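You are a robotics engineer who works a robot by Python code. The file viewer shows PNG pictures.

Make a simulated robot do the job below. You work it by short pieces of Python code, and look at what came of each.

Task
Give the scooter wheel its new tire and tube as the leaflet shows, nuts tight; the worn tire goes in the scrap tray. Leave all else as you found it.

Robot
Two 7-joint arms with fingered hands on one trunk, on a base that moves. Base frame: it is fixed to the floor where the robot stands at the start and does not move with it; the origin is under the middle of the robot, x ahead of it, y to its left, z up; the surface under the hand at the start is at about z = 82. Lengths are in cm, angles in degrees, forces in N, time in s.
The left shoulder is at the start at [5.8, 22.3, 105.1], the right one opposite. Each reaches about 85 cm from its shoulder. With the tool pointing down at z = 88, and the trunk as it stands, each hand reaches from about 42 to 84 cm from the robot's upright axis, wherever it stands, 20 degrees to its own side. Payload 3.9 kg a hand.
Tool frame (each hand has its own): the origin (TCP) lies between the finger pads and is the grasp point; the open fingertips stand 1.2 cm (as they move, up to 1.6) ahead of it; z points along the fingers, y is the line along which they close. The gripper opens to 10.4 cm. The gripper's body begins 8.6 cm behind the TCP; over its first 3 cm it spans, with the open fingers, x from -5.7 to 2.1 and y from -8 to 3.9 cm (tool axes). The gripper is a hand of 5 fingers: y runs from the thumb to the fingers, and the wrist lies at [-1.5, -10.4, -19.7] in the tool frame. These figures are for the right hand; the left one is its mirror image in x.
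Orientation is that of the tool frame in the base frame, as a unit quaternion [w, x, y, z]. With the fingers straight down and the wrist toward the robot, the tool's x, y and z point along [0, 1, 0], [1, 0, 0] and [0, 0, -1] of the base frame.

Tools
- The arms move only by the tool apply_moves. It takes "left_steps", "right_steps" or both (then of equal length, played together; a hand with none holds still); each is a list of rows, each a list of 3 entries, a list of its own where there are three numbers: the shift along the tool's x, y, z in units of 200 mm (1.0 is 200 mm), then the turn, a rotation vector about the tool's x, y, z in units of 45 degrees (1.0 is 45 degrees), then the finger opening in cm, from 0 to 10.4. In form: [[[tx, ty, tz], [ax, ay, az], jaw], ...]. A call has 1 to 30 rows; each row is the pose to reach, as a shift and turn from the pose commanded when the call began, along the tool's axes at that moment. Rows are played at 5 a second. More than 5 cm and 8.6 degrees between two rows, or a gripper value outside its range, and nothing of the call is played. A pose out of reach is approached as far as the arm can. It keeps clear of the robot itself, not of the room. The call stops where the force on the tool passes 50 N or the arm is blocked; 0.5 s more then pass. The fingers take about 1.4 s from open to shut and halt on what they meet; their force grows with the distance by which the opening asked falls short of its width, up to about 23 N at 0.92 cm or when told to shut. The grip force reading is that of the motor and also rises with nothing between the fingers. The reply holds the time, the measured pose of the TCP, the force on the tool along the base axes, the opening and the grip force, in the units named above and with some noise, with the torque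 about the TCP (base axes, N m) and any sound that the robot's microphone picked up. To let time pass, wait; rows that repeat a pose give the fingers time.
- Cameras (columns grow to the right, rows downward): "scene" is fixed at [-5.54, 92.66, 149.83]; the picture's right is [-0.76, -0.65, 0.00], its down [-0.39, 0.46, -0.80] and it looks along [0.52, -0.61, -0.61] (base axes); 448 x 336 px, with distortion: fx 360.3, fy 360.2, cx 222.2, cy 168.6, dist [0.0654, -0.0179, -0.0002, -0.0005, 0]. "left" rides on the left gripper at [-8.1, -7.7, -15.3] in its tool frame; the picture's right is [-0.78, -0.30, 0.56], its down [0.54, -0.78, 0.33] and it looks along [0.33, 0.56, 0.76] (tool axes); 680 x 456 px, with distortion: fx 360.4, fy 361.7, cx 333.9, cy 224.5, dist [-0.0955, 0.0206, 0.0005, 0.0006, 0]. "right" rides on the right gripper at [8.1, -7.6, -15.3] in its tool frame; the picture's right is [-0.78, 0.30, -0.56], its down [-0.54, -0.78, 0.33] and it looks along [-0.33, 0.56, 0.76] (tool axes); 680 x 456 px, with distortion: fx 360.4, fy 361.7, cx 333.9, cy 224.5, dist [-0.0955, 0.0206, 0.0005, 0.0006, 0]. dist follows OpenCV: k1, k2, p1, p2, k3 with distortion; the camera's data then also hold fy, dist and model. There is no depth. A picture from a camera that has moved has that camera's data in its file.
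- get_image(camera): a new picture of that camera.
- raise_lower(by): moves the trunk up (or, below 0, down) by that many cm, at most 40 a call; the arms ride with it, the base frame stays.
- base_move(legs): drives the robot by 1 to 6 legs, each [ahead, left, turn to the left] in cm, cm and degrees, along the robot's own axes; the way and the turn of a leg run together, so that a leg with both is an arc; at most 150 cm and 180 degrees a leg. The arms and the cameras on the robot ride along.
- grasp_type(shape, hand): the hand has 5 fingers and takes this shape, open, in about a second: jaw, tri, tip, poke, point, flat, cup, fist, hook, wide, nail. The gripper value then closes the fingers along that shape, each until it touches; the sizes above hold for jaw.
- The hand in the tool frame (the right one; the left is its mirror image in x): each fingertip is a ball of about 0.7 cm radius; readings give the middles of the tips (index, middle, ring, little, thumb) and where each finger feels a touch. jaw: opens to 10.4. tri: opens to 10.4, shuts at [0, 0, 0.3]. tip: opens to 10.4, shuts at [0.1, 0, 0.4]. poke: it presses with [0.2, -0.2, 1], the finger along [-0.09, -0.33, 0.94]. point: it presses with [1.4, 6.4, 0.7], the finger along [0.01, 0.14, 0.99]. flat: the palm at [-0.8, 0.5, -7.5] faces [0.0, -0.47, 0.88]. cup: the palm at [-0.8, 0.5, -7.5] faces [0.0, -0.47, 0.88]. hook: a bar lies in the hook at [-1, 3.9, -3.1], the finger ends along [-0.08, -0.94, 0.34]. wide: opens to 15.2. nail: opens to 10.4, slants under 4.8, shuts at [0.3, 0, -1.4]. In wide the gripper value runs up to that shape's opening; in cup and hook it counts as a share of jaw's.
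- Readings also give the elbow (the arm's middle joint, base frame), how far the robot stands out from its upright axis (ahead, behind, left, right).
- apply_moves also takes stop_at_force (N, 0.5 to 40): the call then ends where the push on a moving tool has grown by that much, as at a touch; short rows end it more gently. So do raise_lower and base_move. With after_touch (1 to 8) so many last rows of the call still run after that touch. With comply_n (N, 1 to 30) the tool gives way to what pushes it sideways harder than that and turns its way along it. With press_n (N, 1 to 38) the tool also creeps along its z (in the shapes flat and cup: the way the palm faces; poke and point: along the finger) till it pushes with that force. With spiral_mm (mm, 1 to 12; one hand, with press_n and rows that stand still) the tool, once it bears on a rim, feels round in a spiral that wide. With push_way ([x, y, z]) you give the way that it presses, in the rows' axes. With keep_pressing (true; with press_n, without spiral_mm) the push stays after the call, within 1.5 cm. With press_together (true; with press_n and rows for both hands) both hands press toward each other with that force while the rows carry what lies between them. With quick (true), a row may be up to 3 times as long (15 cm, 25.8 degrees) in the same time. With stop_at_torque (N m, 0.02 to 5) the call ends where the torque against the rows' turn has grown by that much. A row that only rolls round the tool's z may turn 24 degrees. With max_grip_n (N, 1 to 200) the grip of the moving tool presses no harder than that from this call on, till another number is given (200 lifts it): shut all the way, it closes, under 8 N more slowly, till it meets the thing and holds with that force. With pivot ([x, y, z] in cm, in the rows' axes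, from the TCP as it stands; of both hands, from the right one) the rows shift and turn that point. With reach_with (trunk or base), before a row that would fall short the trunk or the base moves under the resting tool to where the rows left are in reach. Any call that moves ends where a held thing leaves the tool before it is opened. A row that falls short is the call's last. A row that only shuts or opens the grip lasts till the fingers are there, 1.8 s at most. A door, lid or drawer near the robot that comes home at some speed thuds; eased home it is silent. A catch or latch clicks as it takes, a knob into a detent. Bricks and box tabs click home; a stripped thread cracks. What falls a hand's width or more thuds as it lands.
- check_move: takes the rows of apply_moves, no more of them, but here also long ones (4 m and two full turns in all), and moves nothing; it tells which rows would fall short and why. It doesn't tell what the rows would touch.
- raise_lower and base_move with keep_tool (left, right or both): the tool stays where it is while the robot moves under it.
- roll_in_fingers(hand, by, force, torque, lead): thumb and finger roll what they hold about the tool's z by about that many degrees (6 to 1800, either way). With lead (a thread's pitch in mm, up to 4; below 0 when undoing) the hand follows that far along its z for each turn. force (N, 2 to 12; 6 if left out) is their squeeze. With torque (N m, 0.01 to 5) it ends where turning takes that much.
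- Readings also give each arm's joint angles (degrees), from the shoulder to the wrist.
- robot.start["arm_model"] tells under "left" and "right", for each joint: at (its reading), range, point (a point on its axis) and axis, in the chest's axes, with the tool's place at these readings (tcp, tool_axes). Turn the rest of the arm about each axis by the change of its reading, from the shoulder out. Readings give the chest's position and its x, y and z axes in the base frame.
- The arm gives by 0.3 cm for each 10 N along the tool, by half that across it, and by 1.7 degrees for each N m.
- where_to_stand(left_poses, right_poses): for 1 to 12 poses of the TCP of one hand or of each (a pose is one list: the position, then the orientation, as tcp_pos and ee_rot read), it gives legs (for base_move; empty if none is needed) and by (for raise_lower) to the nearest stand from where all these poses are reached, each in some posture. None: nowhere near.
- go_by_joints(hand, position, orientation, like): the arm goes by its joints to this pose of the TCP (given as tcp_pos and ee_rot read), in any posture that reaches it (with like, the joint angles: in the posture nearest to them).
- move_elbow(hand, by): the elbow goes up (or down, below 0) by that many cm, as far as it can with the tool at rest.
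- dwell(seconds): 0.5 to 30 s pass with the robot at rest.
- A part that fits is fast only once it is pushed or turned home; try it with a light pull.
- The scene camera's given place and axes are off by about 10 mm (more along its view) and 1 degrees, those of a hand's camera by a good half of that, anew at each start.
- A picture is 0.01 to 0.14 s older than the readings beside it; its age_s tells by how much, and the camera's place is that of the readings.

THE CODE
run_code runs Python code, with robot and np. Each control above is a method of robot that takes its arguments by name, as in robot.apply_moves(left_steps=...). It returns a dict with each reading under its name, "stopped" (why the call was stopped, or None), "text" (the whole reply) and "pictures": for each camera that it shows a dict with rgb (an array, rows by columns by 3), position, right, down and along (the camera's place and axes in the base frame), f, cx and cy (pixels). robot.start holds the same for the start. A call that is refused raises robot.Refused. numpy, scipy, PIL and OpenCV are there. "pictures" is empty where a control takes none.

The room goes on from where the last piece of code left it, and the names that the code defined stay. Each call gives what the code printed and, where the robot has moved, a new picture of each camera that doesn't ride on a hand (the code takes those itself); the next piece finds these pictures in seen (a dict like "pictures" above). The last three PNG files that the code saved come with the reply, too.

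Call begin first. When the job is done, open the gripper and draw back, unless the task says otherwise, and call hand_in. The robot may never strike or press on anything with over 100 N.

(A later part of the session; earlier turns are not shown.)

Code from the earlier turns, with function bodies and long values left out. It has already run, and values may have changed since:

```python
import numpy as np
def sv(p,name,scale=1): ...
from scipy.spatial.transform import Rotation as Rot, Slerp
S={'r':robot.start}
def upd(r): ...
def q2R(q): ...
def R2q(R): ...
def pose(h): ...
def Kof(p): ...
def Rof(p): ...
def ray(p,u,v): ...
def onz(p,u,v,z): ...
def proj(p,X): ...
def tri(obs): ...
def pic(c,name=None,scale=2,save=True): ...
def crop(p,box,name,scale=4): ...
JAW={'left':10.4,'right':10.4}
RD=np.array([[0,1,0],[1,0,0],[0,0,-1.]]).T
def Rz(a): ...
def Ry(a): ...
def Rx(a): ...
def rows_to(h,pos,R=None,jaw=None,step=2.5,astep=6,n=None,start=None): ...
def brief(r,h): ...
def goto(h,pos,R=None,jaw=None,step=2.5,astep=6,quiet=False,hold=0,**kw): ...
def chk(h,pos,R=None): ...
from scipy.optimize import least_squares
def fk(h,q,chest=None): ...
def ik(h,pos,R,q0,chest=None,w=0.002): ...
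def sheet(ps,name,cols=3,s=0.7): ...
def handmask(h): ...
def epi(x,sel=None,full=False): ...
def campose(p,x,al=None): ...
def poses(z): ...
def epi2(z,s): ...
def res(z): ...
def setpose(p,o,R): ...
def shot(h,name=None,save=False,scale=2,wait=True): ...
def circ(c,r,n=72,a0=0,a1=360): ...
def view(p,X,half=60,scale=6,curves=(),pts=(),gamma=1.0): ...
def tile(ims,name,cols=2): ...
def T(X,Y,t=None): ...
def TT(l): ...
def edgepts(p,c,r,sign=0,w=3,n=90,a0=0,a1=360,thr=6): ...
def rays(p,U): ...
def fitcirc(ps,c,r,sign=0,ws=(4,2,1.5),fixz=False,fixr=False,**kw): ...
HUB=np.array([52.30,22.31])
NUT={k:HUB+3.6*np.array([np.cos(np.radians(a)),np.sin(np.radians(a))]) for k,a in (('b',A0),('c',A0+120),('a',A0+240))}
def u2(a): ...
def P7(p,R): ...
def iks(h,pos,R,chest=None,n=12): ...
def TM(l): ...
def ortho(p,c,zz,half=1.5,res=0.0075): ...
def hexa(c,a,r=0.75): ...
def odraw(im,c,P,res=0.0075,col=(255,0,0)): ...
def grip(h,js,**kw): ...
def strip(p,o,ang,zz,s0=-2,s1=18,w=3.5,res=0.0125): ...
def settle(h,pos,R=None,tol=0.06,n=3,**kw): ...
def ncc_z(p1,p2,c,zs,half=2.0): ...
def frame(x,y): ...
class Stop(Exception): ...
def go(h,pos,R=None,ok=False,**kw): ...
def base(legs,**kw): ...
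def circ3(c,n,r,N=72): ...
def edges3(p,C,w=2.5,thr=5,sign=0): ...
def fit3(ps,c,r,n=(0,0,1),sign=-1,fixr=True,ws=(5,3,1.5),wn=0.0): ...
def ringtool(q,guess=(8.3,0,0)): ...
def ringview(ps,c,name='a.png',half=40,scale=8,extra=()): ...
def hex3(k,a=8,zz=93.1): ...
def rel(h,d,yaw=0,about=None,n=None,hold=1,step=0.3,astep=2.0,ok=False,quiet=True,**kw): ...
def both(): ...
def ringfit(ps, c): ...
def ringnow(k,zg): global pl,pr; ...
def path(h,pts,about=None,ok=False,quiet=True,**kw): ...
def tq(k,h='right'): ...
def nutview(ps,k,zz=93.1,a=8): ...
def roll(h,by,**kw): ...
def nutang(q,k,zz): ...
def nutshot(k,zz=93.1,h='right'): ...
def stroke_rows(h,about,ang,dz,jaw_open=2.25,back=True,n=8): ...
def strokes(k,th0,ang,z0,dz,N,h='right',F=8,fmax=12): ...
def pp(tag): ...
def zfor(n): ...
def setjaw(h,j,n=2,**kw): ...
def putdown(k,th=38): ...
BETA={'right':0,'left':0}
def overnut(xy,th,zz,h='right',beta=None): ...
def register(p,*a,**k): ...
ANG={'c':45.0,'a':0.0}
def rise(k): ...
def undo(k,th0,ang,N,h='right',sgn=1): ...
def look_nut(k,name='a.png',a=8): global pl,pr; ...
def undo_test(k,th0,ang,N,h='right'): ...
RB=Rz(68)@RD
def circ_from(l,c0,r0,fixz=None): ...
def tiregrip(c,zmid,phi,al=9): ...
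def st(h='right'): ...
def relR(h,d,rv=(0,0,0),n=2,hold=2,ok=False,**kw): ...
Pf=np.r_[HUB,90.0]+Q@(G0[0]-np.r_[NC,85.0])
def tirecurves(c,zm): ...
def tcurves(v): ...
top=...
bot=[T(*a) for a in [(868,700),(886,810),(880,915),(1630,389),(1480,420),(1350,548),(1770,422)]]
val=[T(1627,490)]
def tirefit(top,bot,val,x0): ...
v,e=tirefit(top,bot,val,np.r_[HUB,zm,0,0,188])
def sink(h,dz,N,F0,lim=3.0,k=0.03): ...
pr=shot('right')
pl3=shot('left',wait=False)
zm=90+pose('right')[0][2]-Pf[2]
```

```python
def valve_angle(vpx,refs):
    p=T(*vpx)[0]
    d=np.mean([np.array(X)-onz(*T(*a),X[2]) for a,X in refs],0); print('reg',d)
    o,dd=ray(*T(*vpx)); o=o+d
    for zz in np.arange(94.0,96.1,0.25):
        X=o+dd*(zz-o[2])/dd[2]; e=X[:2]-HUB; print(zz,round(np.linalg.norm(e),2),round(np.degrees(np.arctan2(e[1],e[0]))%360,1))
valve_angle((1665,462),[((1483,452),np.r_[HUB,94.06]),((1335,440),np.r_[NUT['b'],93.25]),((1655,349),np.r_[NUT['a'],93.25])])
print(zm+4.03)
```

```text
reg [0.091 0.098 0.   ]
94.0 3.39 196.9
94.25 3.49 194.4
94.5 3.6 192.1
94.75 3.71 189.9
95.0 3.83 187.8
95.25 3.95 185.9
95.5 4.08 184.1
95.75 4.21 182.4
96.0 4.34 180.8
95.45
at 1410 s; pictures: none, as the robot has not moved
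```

```python
rel('right',[0,0,0],yaw=0.8,about=HUB,n=1,hold=3)
print(sink('right',-0.2,9,-5.6,lim=6.5))
pr=shot('right'); pl3=shot('left',wait=False)
tile([view(pr,(230,350),half=125,scale=4,gamma=0.5),view(pl3,np.r_[HUB,91],half=100,scale=5,gamma=0.5)],'a.png',2)
```

```text
[55.67 30.38 91.56] F [-0.27, -0.67, -5.36] Ttool [-0.49  0.    0.01] w 6.5 gf 23.5 tipz [0.52, 0.23, -0.07, -1.2, 0.27]
[55.7  30.35 91.43] F [0.05, -0.03, -5.45] Ttool [-0.45  0.01 -0.02] w 6.5 gf 23.4 tipz [0.52, 0.23, -0.07, -1.2, 0.27]
[55.78 30.34 91.23] F [0.07, 0.29, -6.08] Ttool [-0.53  0.   -0.01] w 6.5 gf 22.9 tipz [0.52, 0.23, -0.07, -1.2, 0.27]
[55.68 30.32 91.08] F [-0.2, 0.22, -5.26] Ttool [-0.46 -0.01 -0.  ] w 6.5 gf 23.2 tipz [0.52, 0.23, -0.07, -1.2, 0.27]
[55.74 30.35 90.82] F [-0.02, -0.23, -5.37] Ttool [-0.48 -0.04 -0.02] w 6.5 gf 23.4 tipz [0.52, 0.23, -0.07, -1.2, 0.27]
[55.74 30.49 90.53] F [0.2, 0.58, -4.01] Ttool [-0.32  0.01  0.  ] w 6.49 gf 23.3 tipz [0.52, 0.23, -0.03, -1.2, 0.27]
[55.71 30.42 90.53] F [0.83, 0.51, -2.0] Ttool [-0.22  0.01  0.01] w 6.49 gf 22.8 tipz [0.52, 0.23, -0.03, -1.2, 0.27]
[55.72 30.46 90.5 ] F [-0.79, -0.95, 3.03] Ttool [-0.26  0.01 -0.06] w 6.5 gf 23.3 tipz [0.5, 0.23, -0.01, -1.2, 0.31]
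False
at 1419 s; pictures: scene, a.png
```

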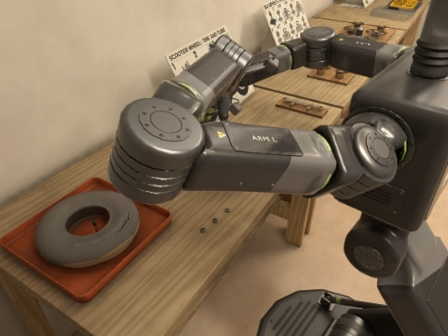

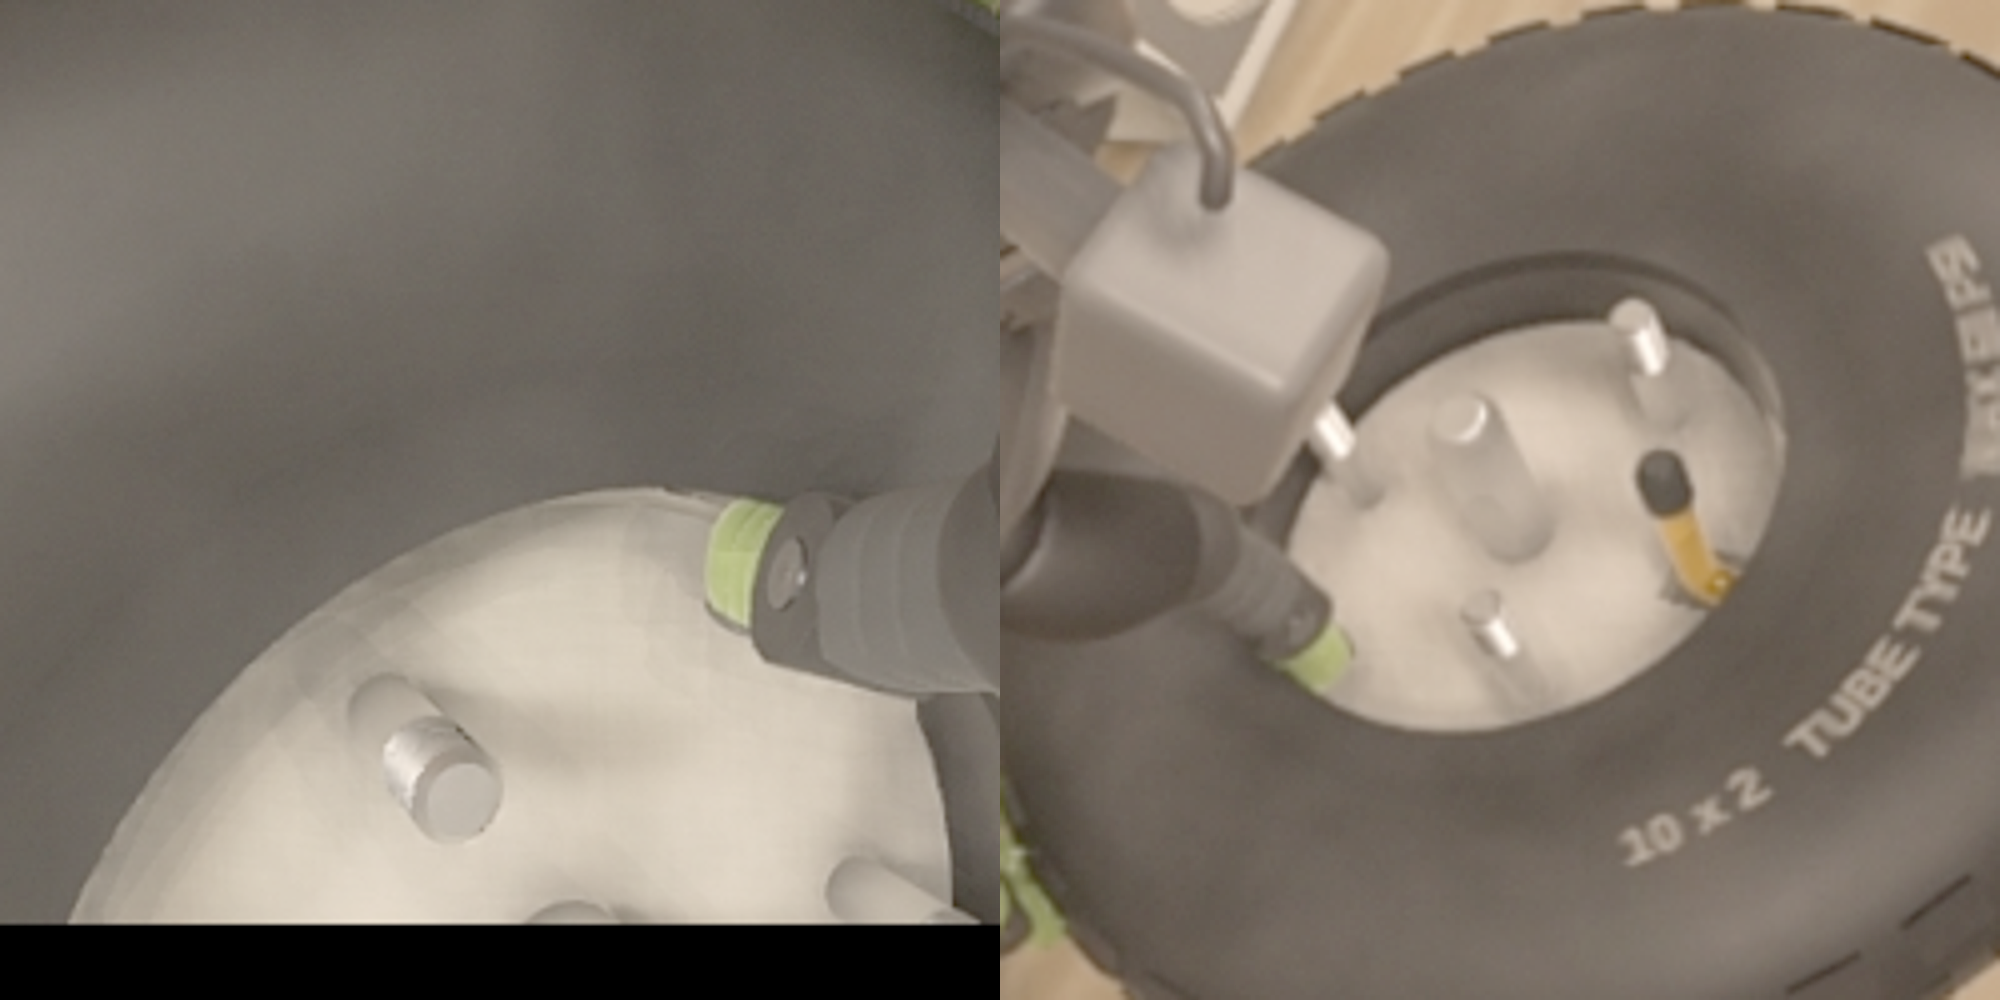

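```python
relR('right',[0,0,0.1],n=1)
setjaw('right',7.5,1); setjaw('right',8.8,2); st()
rel('right',[0,0,5],step=0.7,stop_at_force=4)
r=go('left',[44,56,112],Rz(-25)@RD,quiet=True)
W4=[]
for pos,th in (([55,22,102],60),([52,18,101],10)):
    r=go('right',pos,Rz(th)@RD,quiet=True); W4.append(shot('right'))
tile([view(q,np.r_[HUB,91.5],half=100,scale=4,gamma=0.6,curves=[circ(np.r_[HUB,92.0],5.3)],pts=[np.r_[HUB+3.88*u2(188.1),94.03],np.r_[HUB,94.06]]) for q in W4],'a.png')
```

```text
[55.69 30.46 90.54] F [0.3, 0.28, 0.16] Ttool [ 0.01 -0.03  0.  ] w 8.95 gf 0.0 tipz [0.39, 0.36, 0.01, -1.51, 0.34]
at 1433 s; pictures: scene, a.png
```

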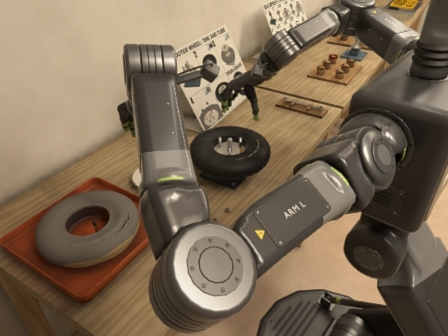

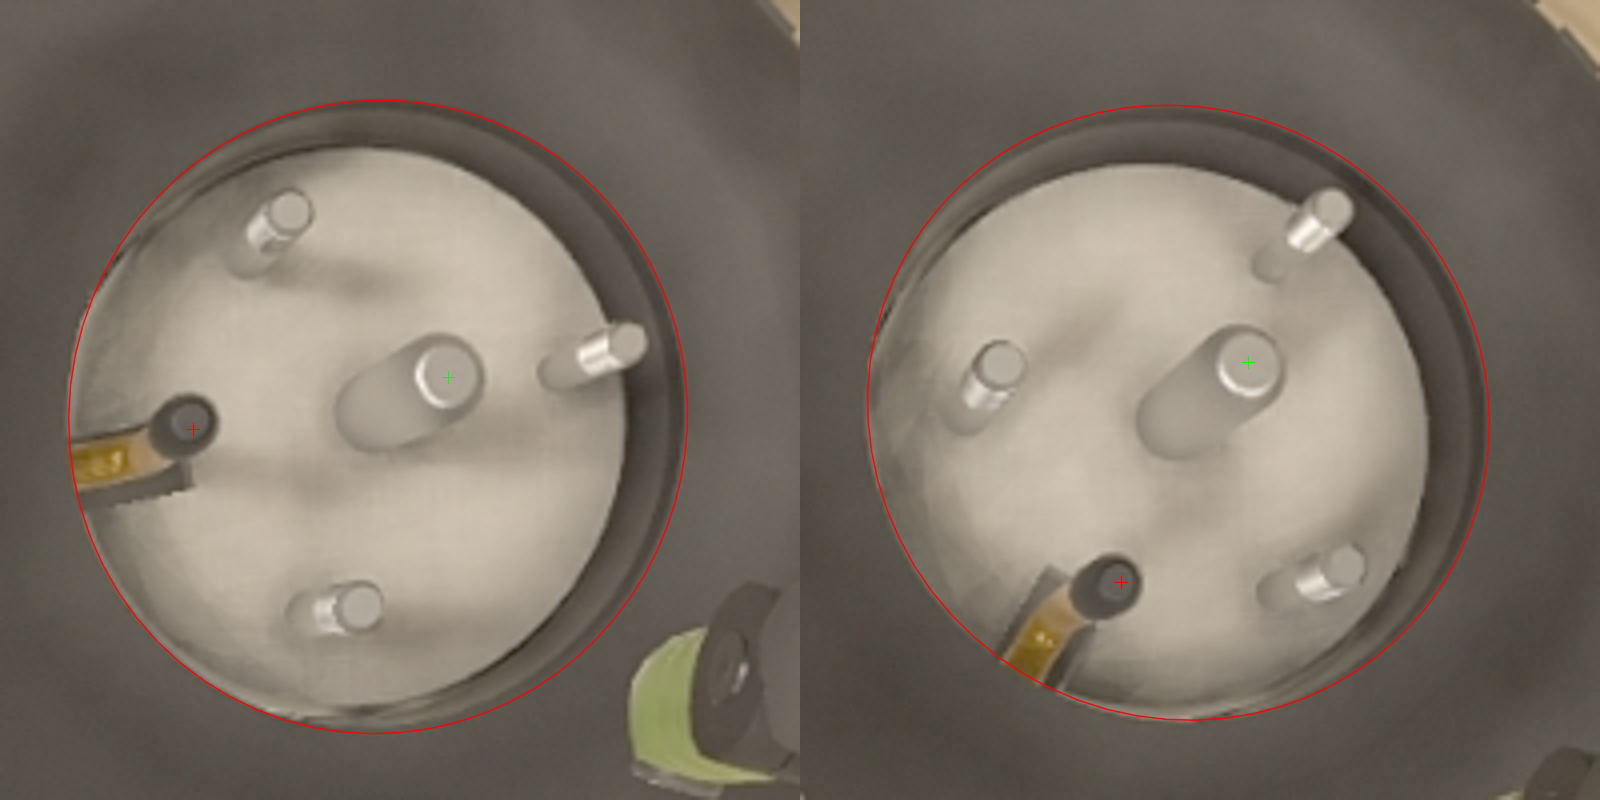

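```python
r=go('left',[40,58,116],Rz(-20)@RD,quiet=True)
r=go('right',[55,22,104],Rz(50)@RD,quiet=True)
base([[1.5,11,0]])
r=upd(robot.grasp_type(shape='tri',hand='right')); JAW['right']=10.4
RV=[]
for pos,th in (([66,36,99],25),([69,40,96],68)):
    r=go('right',pos,Rz(th)@RD,quiet=True,jaw=5); RV.append(shot('right'))
f=fitcirc(RV,[66,41.5,86.6],0.835,1,ws=(8,3,1.5)); print(f)
f=fitcirc(RV,np.r_[f[0][:2],86.6],0.835,1,ws=(3,1.5),fixz=True); print(f); RC=f[0][:2]
def holes(ps,c,zz,a0):
    out={}
    for k,rr,a,hr in (('v',3.88,a0+180,0.7),('c',3.6,a0+120,0.47),('a',3.6,a0+240,0.47),('b',3.6,a0,0.47)):
        try:
            v,n,e=fitcirc(ps,np.r_[c+rr*u2(a),zz],hr,1,ws=(6,3,1.5),fixz=True); d=v[:2]-c
            out[k]=v; print(k,v,n,round(e,3),'r %.2f ang %.1f'%(np.linalg.norm(d),(np.degrees(np.arctan2(d[1],d[0]))-(a-a0)+180)%360-180))
        except Exception as ex: print(k,'none')
    return out
H=holes(RV,RC,84.8,8)
tile([view(q,np.r_[RC,85],half=100,scale=4,curves=[circ(v[:3],v[3]) for v in H.values()]+[circ(np.r_[RC,86.6],.835)]) for q in RV],'a.png')
```

```text
base [8.18, 32.19, -0.1] None
(array([65.998, 41.652, 86.465,  0.849]), 128, np.float64(0.005312835523359816))
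(array([65.948, 41.641, 86.6  ,  0.845]), 126, np.float64(0.005747309656971511))
v [62.106 40.908 84.8    0.663] 132 0.007 r 3.91 ang 10.8
c [63.587 44.374 84.8    0.465] 132 0.007 r 3.61 ang 10.8
a [64.63  38.153 84.8    0.462] 142 0.009 r 3.73 ang 9.3
b [69.496 42.323 84.8    0.458] 125 0.005 r 3.61 ang 10.9
at 1445 s; pictures: scene, a.png
```

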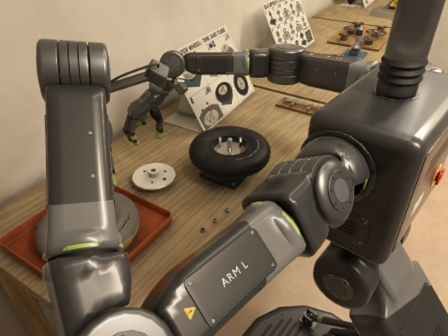

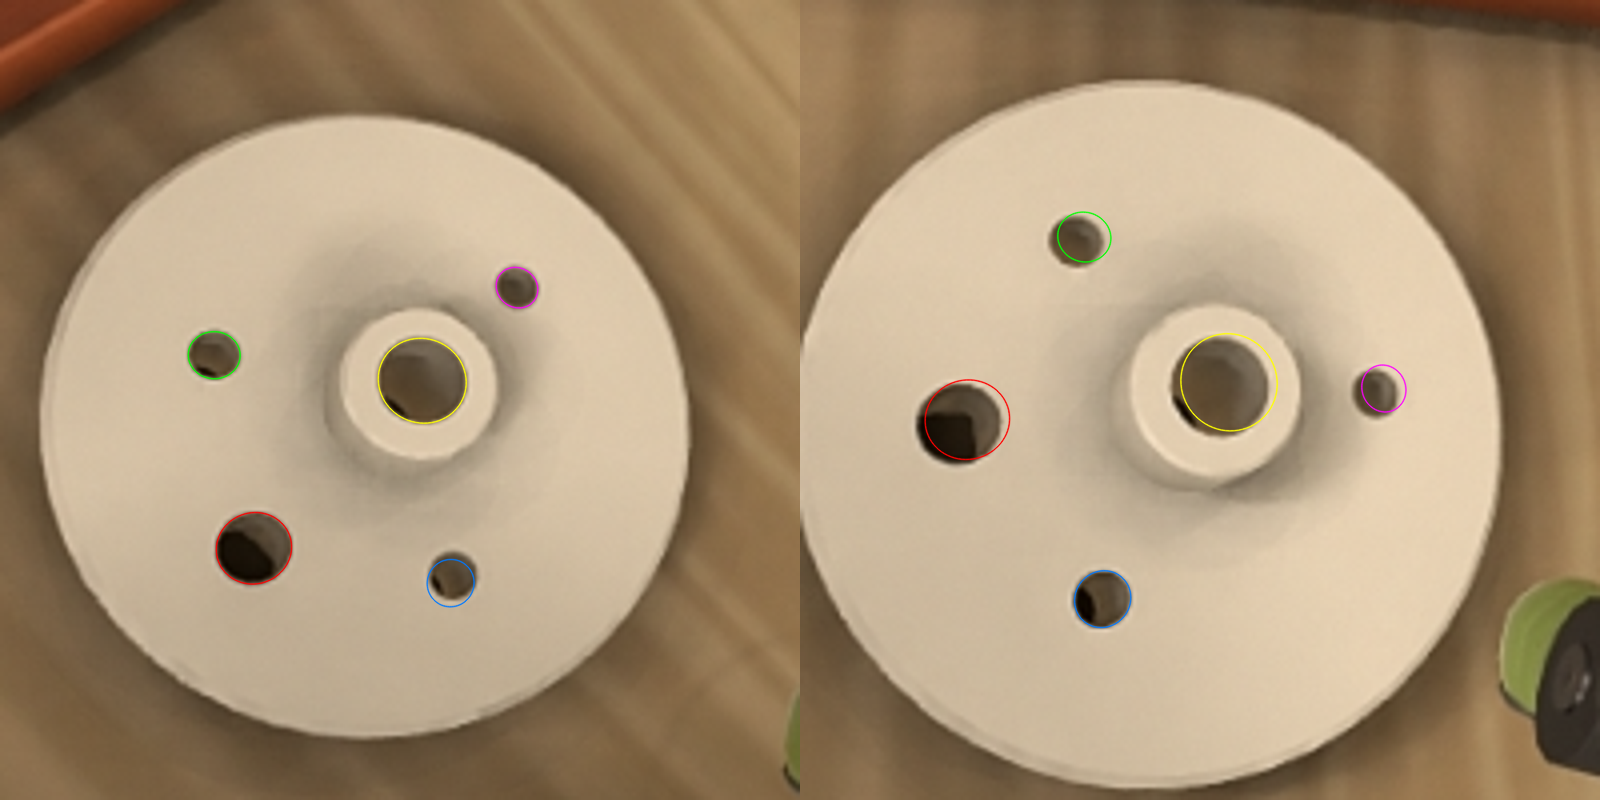

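```python
print(RC,RB, BETA, ANG, JAW)
q=shot('right'); sv(q,'a.png',1.5)
ql=shot('left'); sv(ql,'b.png',1.5)
qs=robot.get_image(camera='scene')['pictures']['scene']; sv(qs,'c.png',2)
```

```text
[65.948 41.641] [[-0.927  0.375  0.   ]
 [ 0.375  0.927  0.   ]
 [ 0.     0.    -1.   ]] {'right': 0, 'left': 0} {'c': 1393.1999999999998, 'a': 1397} {'left': 10.4, 'right': 5}
at 1446 s; pictures: scene, a.png, b.png, c.png
```

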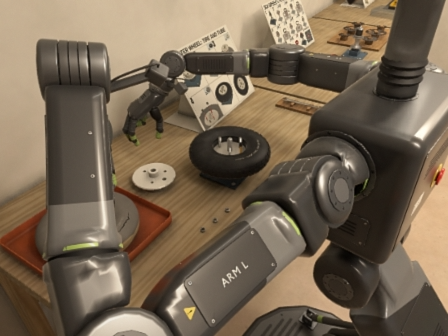

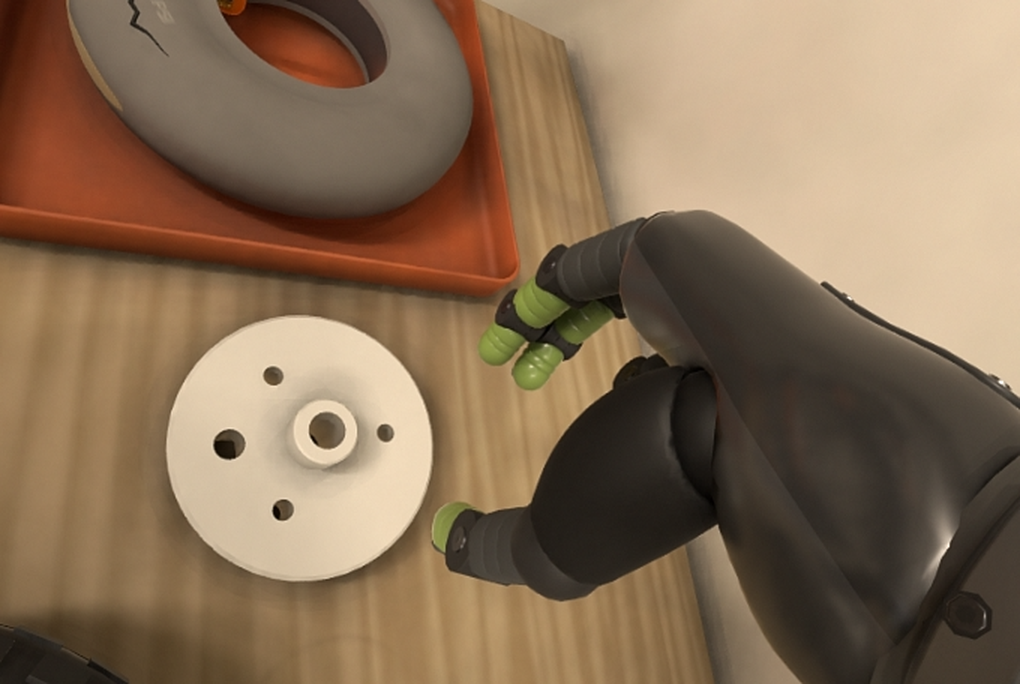

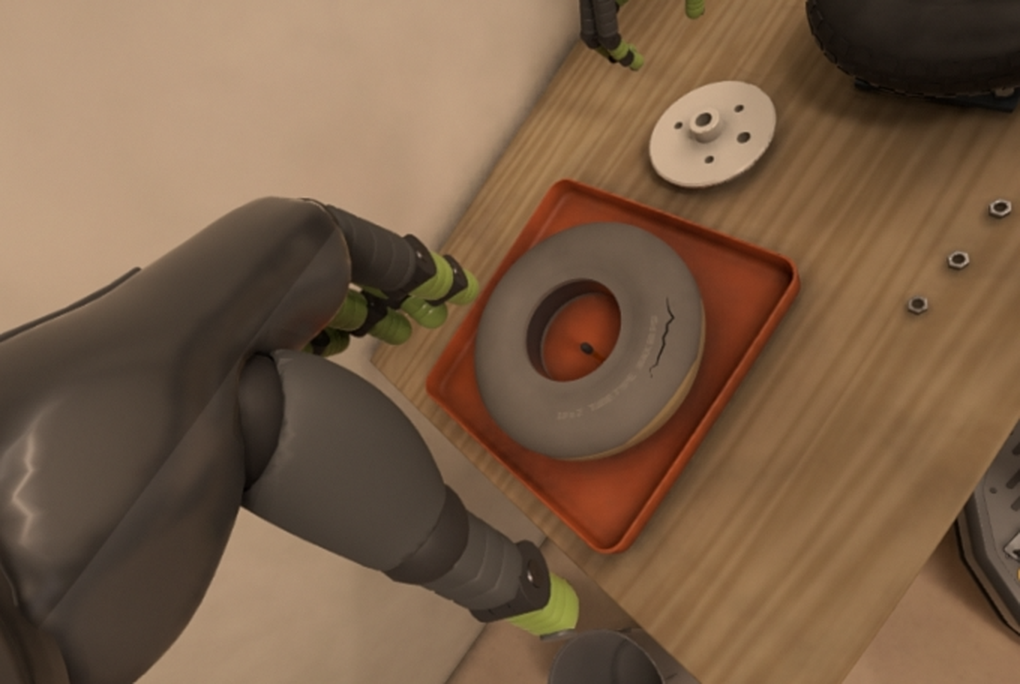

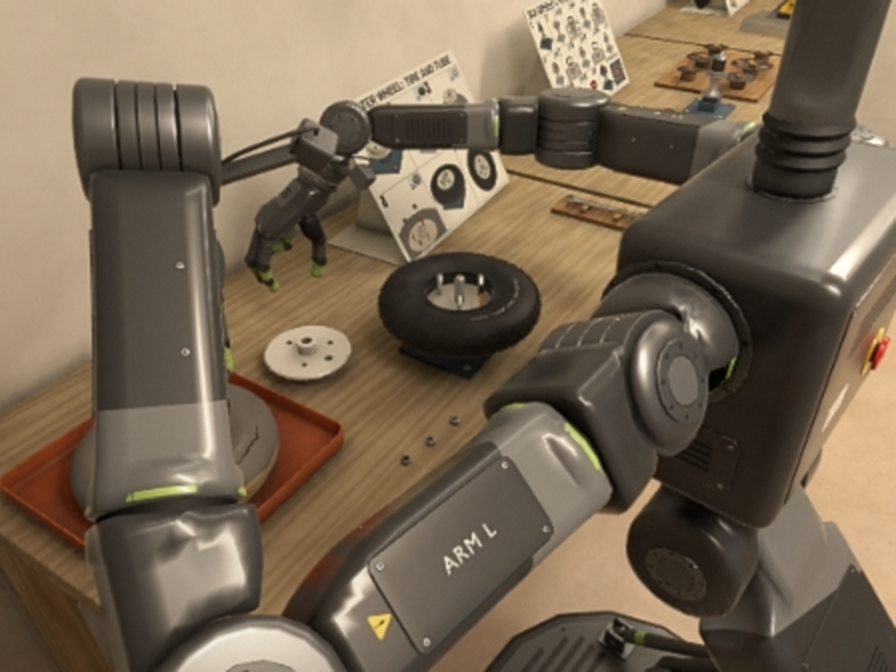

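```python
RG=Rz(70.7)@RD
r=go('right',[65.9,41.6,91],RG,jaw=4.6,step=1.5,hold=2)
settle('right',[65.9,41.6,91],RG)
q=shot('right')
v,n,e=fitcirc([q],[65.9,41.6,86.6],0.835,1,ws=(5,2,1.5),fixz=True,fixr=True); print(v,n,e)
holes([q],v[:2],84.8,10.8)
tile([view(q,v[:3],half=150,scale=3,curves=[circ(v[:3],0.835),circ(v[:3],1.55)])],'a.png',1)
```

```text
right t 1447.8 pos [66.01, 41.71, 91.15] q [0.001, 0.169, 0.986, -0.002] F [-0.1, 0.1, -0.2] T [-0.01, 0.0, -0.01] w 4.54 gf 0.2 stop None
   >> left_mean force: [0.15, -0.12, 0.14]
   >> right_mean force: [-0.17, 0.0, -0.04]
   >> right joints allow a turn about the tool's z of: [120.0, -30.0]
[65.906 41.592 86.6    0.835] 92 0.006646442175207268
v [62.076 40.866 84.8    0.665] 92 0.0 r 3.90 ang 10.7
c [63.558 44.324 84.8    0.463] 92 0.001 r 3.60 ang 10.7
a [64.713 38.189 84.8    0.467] 92 0.0 r 3.61 ang 10.7
b [69.451 42.265 84.8    0.465] 92 0.0 r 3.61 ang 10.8
at 1450 s; pictures: scene, a.png
```

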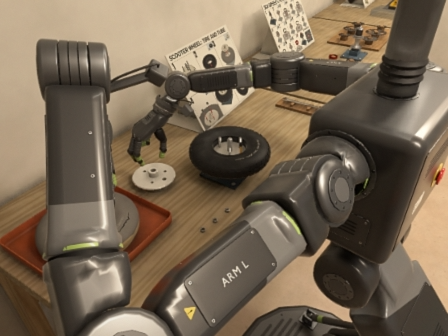

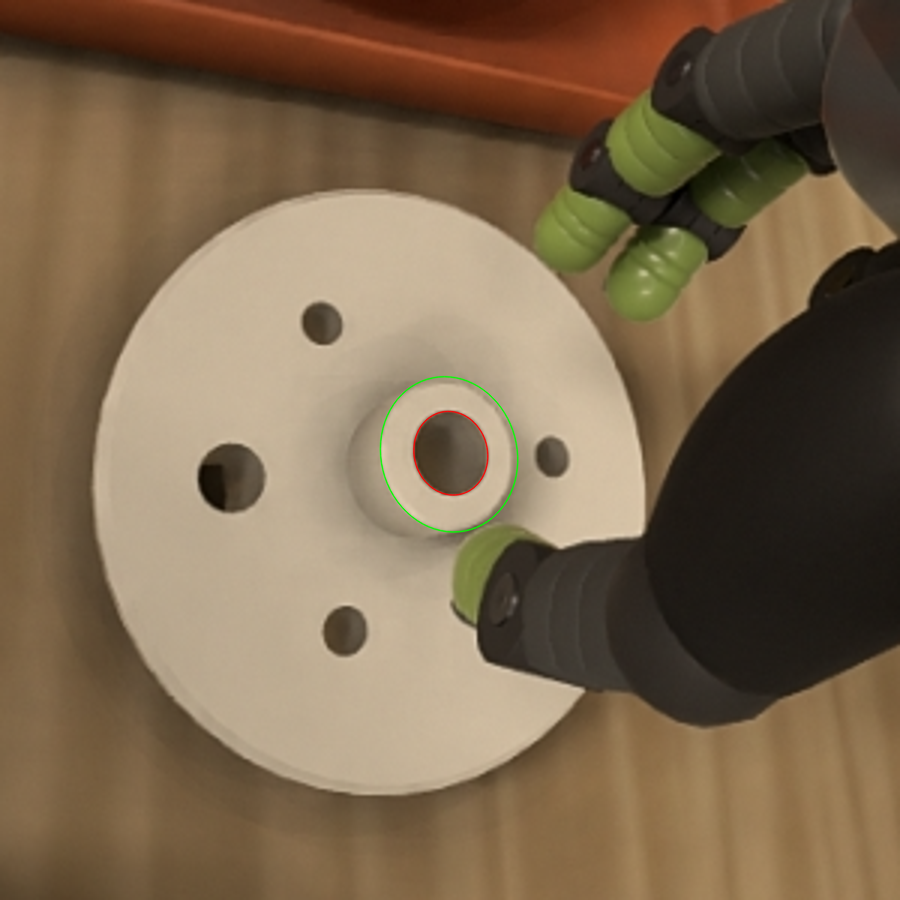

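```python
P=np.r_[np.array([65.9,41.6])-0.05*u2(70.7),86.05]
r=go('right',P+[0,0,1.5],RG,jaw=4.2,step=0.8,hold=1,stop_at_force=4,quiet=True)
r=go('right',P,RG,step=0.3,hold=1,stop_at_force=4)
settle('right',P,RG); st()
grip('right',[3.6,3.2,0,0,0],max_grip_n=8); st()
grip('right',[0,0,0],max_grip_n=18); st()
r=rel('right',[0,0,2],step=0.4,hold=3); st()
q=shot('right'); sv(q,'a.png',1.5)
```

```text
right t 1453.5 pos [65.88, 41.58, 86.13] q [-0.003, 0.169, 0.986, 0.002] F [-0.3, -0.6, 0.0] T [0.0, 0.03, 0.02] w 4.17 gf 0.0 stop None
   >> right joints allow a turn about the tool's z of: [110.0, -20.0]
[65.96 41.62 86.06] F [-0.7, 0.0, 0.7] Ttool [ 0.01  0.01 -0.01] w 4.17 gf 0.0 tipz [0.44, 0.36, -5.56, -6.18, 0.25]
right t 1457.7 pos [65.96, 41.59, 86.05] q [0.002, 0.168, 0.986, -0.001] F [-0.1, -1.1, -0.2] T [-0.01, -0.03, -0.03] w 2.24 gf 6.5 stop None
   >> left_mean force: [0.04, 0.34, -0.03]
   >> right_mean force: [-0.19, -0.24, 0.04]
   >> right_touch: [[0.71, 1.32, 0.4], [-0.47, 1.4, 0.38], -, -, [0.12, -1.45, 0.3]]
   >> right joints allow a turn about the tool's z of: [120.0, -20.0]
   tips [[0.94, 1.7, 0.35], [-0.81, 1.79, 0.35], [-2.49, -0.74, -6.32], [-3.65, -0.66, -6.78], [-0.01, -2.01, 0.28]]
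[65.96 41.59 86.05] F [-0.19, -0.24, 0.04] Ttool [-0.   -0.03  0.03] w 2.24 gf 6.5 tipz [0.35, 0.35, -6.32, -6.78, 0.28]
right t 1458.5 pos [65.96, 41.62, 86.07] q [0.002, 0.168, 0.986, 0.0] F [-0.6, -0.3, 0.5] T [0.05, 0.0, 0.01] w 1.99 gf 13.0 stop None
   >> left_mean force: [-0.41, 0.13, 0.09]
   >> right_mean force: [0.06, -0.88, 0.24]
   >> right_touch: [[0.75, 1.25, 0.4], [-0.58, 1.28, 0.37], -, -, [0.09, -1.39, 0.3]]
   >> right joints allow a turn about the tool's z of: [120.0, -20.0]
   tips [[0.94, 1.7, 0.35], [-0.89, 1.73, 0.44], [-2.56, -0.51, -6.54], [-3.69, -0.5, -7.05], [0.03, -1.88, 0.35]]
[65.96 41.62 86.07] F [0.06, -0.88, 0.24] Ttool [-0.05  0.02 -0.01] w 1.99 gf 13.0 tipz [0.35, 0.44, -6.54, -7.05, 0.35]
[65.89 41.67 88.17] F [-0.14, 0.06, -3.06] Ttool [-0.01  0.03  0.01] w 1.96 gf 17.9 tipz [0.35, 0.44, -6.54, -7.12, 0.35]
at 1461 s; pictures: scene, a.png
```

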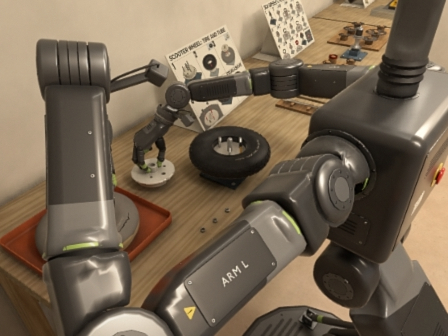

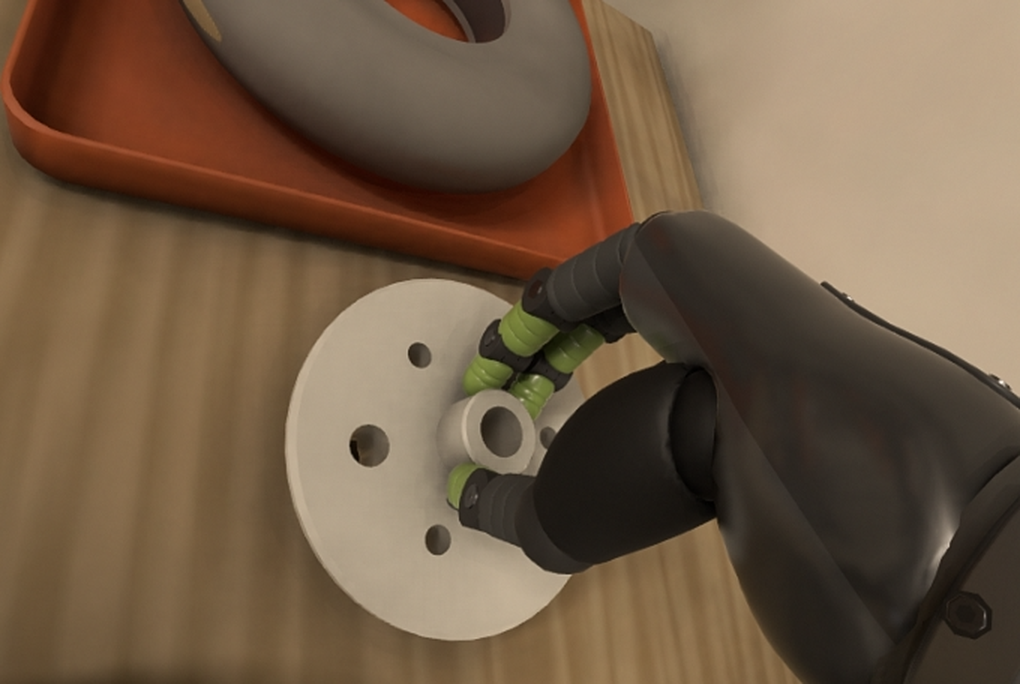

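```python
r=rel('right',[0,0,12.4],step=1.2,hold=3); st()
RIMC=[((0,0,1.8),0.835),((-3.89,0,0),0.665)]+[((3.6*np.cos(np.radians(a)),3.6*np.sin(np.radians(a)),0),0.465) for a in (120,240)]
def rimR(v): return Rot.from_rotvec([v[4],v[5],0],degrees=True).as_matrix()@Rz(v[3])
def rimcurves(v,M=None):
    R=rimR(v); return [circ(np.array(c,float),r_,60)@R.T+v[:3] for c,r_ in (M or RIMC)]
def rimfit(ps,v0,ws=(7,3,1.5),M=None):
    M=M or RIMC; v=np.array(v0,float)
    for w in ws:
        Cs=rimcurves(v,M); E=[]
        for p in ps:
            for (c,r_),C in zip(M,Cs):
                U=edges3(p,C,w,sign=1)
                if len(U)>5: E.append((p['position'],rays(p,U),np.array(c,float),r_))
        def f(v):
            R=rimR(v); out=[]
            for o,d,c,r_ in E:
                o_=R.T@(o-v[:3]); d_=d@R
                out.append(np.linalg.norm((o_+d_*((c[2]-o_[2])/d_[:,2])[:,None])[:,:2]-c[:2],axis=1)-r_)
            return np.concatenate(out)
        s=least_squares(f,v,loss='cauchy',f_scale=0.015); v=s.x
    return v,len(s.fun),round(float(np.median(np.abs(s.fun))),4)
q=shot('right'); q['nomask']=True; tp,tR=q['tcp']
v,n,e=rimfit([q],np.r_[tp+[0,0,-1.25],10.7,0,0]); print(v,n,e,'tool',tR.T@(v[:3]-tp),tp,np.degrees(np.arctan2(tR[1,1],tR[0,1])))
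tile([view(q,v[:3],half=130,scale=4,curves=rimcurves(v))],'a.png',1)
```

```text
[ 65.94  41.57 100.58] F [0.23, -0.41, -2.71] Ttool [-0.02 -0.    0.04] w 1.98 gf 18.1 tipz [0.35, 0.44, -6.54, -7.12, 0.28]
[65.888 41.583 99.268  8.346 -0.28   0.504] 240 0.0049 tool [ 0.046 -0.012  1.322] [ 65.93  41.58 100.59] 70.66106535424404
at 1464 s; pictures: scene, a.png
```

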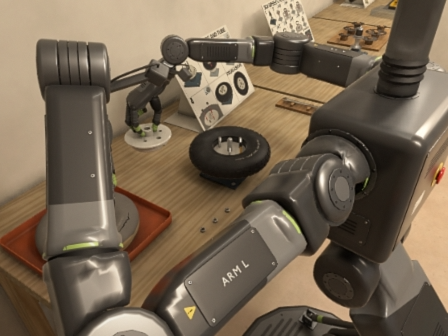

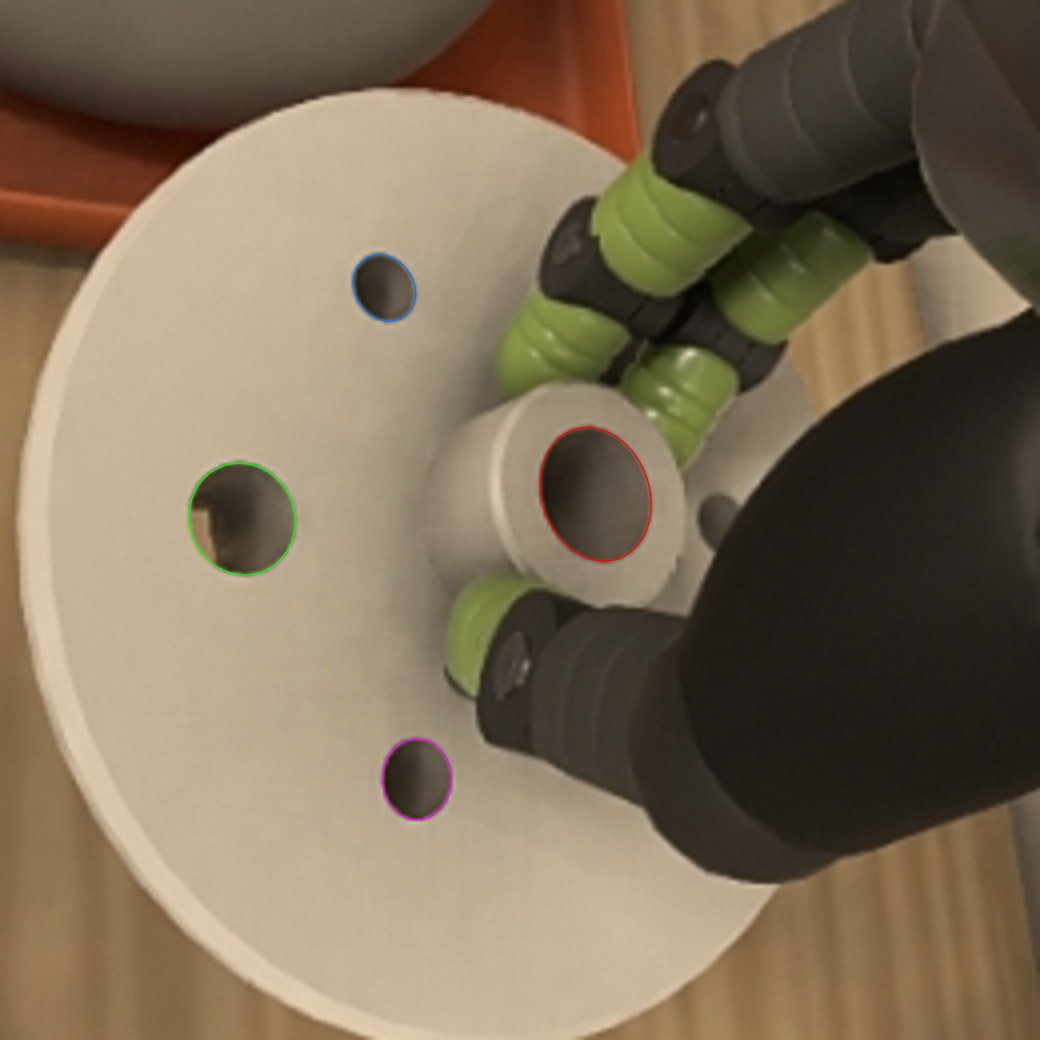

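```python
RIM_T=(tR.T@(v[:3]-tp), tR.T@rimR(v))
def rimpose(xyz,yaw=8.1):
    R=Rz(yaw)@RIM_T[1].T; return np.array(xyz)-R@RIM_T[0],R
P,R=rimpose([HUB[0]+5,HUB[1]+7,99.3]); r=go('right',P,R,step=1.5,hold=2); q1=shot('right')
P,R=rimpose([HUB[0],HUB[1],99.0]); r=go('right',P,R,step=1.2,hold=2); settle('right',P,R); st(); print(P,r['right_joint angles'])
q2=shot('right')
r=go('left',[50,52,108],Rz(-45)@RD,step=2.5,hold=1)
ql=shot('left')
sheet([q1,q2,ql],'a.png',2,1)
```

```text
right t 1466.8 pos [57.22, 29.19, 100.49] q [0.004, 0.17, 0.985, 0.004] F [-0.1, 0.2, -3.8] T [0.04, 0.01, 0.03] w 1.99 gf 18.0 stop None
   >> left_mean force: [-0.15, -0.19, 0.17]
   >> right_mean force: [-0.18, -0.46, -3.4]
   >> right_touch: [[0.7, 1.22, 0.39], [-0.58, 1.37, 0.39], -, -, [0.14, -1.41, 0.29]]
   >> right joints allow a turn about the tool's z of: [190.0, -140.0]
right t 1469.5 pos [52.39, 22.47, 100.31] q [0.004, 0.169, 0.986, 0.004] F [-0.5, 0.1, -4.6] T [-0.03, -0.01, 0.01] w 1.9 gf 17.8 stop None
   >> left_mean force: [-0.02, -0.07, -0.13]
   >> right_mean force: [-0.48, 0.33, -3.12]
   >> right_touch: [[0.66, 1.32, 0.5], [-0.66, 1.36, 0.43], -, -, [-0.02, -1.46, 0.26]]
   >> right joints allow a turn about the tool's z of: [170.0, -160.0]
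[ 52.24  22.21 100.35] F [0.4, -0.8, -2.6] Ttool [-0.03 -0.01  0.  ] w 1.9 gf 18.1 tipz [0.35, 0.44, -6.54, -7.12, 0.4]
[ 52.33   22.3   100.322] [91.1, 49.1, -85.0, 109.8, 97.6, -57.2, -11.8]
left t 1475.3 pos [49.82, 52.14, 107.95] q [0.003, 0.924, 0.382, 0.0] F [-0.4, -0.2, 0.1] T [-0.01, -0.03, 0.06] w 10.38 gf 0.0 stop None
   >> right_touch: [[0.66, 1.24, 0.39], [-0.6, 1.37, 0.45], -, -, [0.01, -1.41, 0.32]]
   >> left joints allow a turn about the tool's z of: [130.0, -120.0]
at 1476 s; pictures: scene, a.png
```

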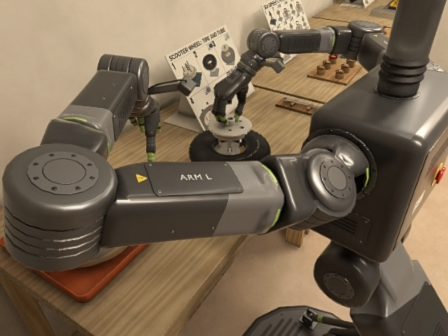

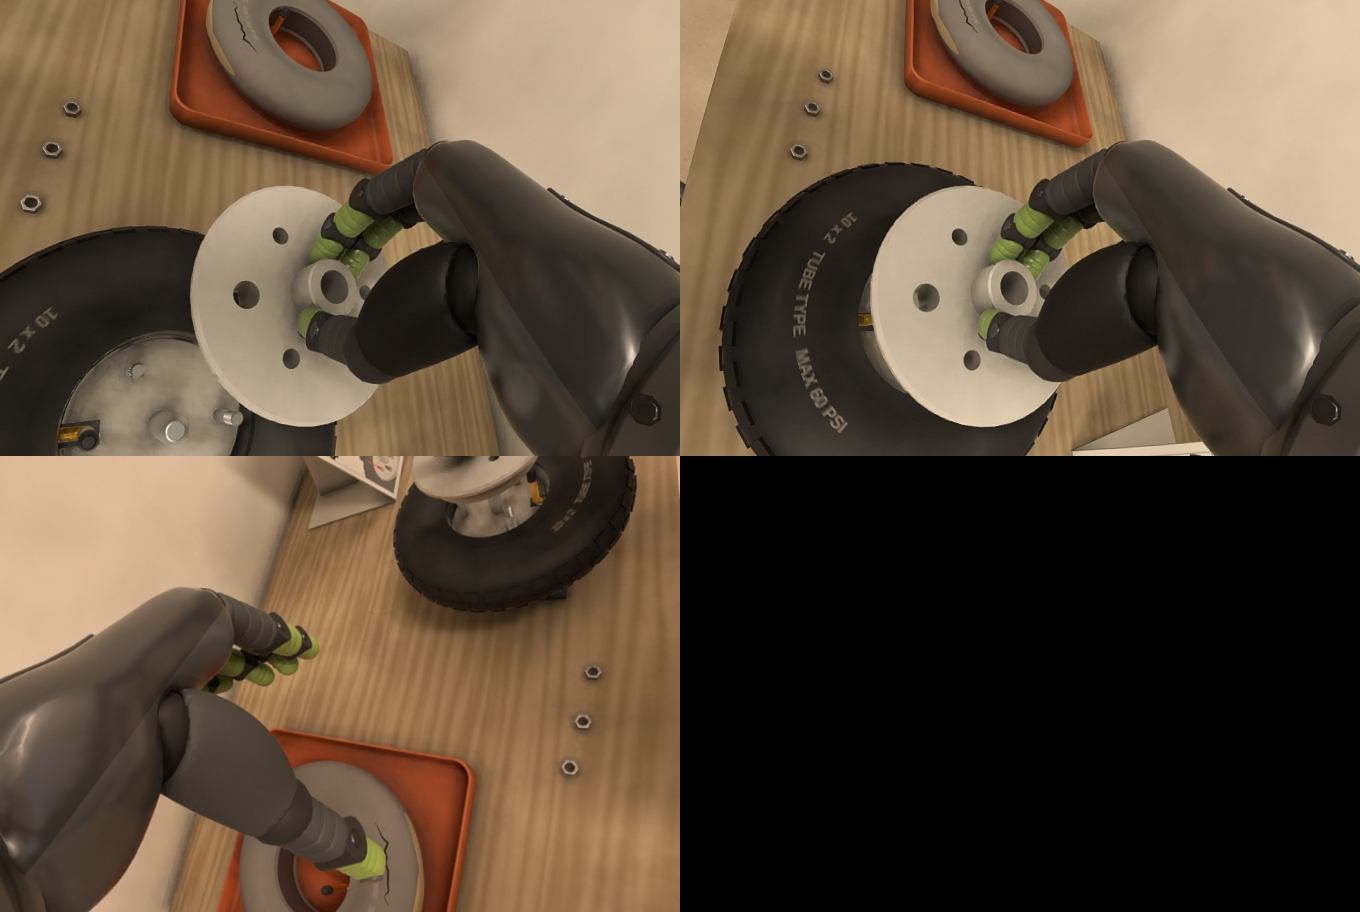

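```python
def mpose(h,n=4):
    Ps=[];Qs=[]
    for i in range(n):
        upd(robot.dwell(seconds=0.5)); p,R=pose(h); Ps.append(p); Qs.append(R)
    return np.mean(Ps,0),Rot.from_matrix(np.array(Qs)).mean().as_matrix(),np.std(Ps,0)
def fine(h,P,R,n=2,tol=0.03):
    for i in range(n+1):
        p,Rm,s=mpose(h); rv=Rot.from_matrix(Rm.T@R).as_rotvec(degrees=True)
        print('err',(P-p).round(3),rv.round(2),'sd',s.round(3))
        if i==n or (np.linalg.norm(P-p)<tol and np.linalg.norm(rv)<0.2): break
        relR(h,P-p,rv,n=1,hold=2)
q2['nomask']=True; tp,tR=q2['tcp']
v,n,e=rimfit([q2],np.r_[tp+tR@RIM_T[0],8.1,0,0]); print(v,n,e,'tool',tR.T@(v[:3]-tp))
tile([view(q1,np.r_[HUB[:2],93.5],half=110,scale=5,curves=[circ(np.r_[HUB[:2],94.06],0.75),circ(np.r_[NUT['b'],93.25],0.4),circ(np.r_[NUT['c'],93.25],0.4),circ(np.r_[HUB[:2]+3.88*u2(188.1),94.03],0.45)])],'a.png',1)
P,R=rimpose([HUB[0],HUB[1],97.0]); r=go('right',P,R,step=0.6,hold=2,stop_at_force=3,quiet=True)
fine('right',P,R)
```

```text
[52.358 22.322 99.017 11.     1.248 -0.298] 240 0.005 tool [-0.052  0.114  1.335]
err [-0.01  -0.157 -0.14 ] [-0.1  -0.15  0.07] sd [0.    0.004 0.004]
err [-0.1    0.123 -0.078] [-0.12 -0.29  0.13] sd [0.    0.004 0.   ]
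err [0.193 0.    0.112] [-0.07  0.37 -0.34] sd [0.004 0.    0.   ]
at 1485 s; pictures: scene, a.png
```

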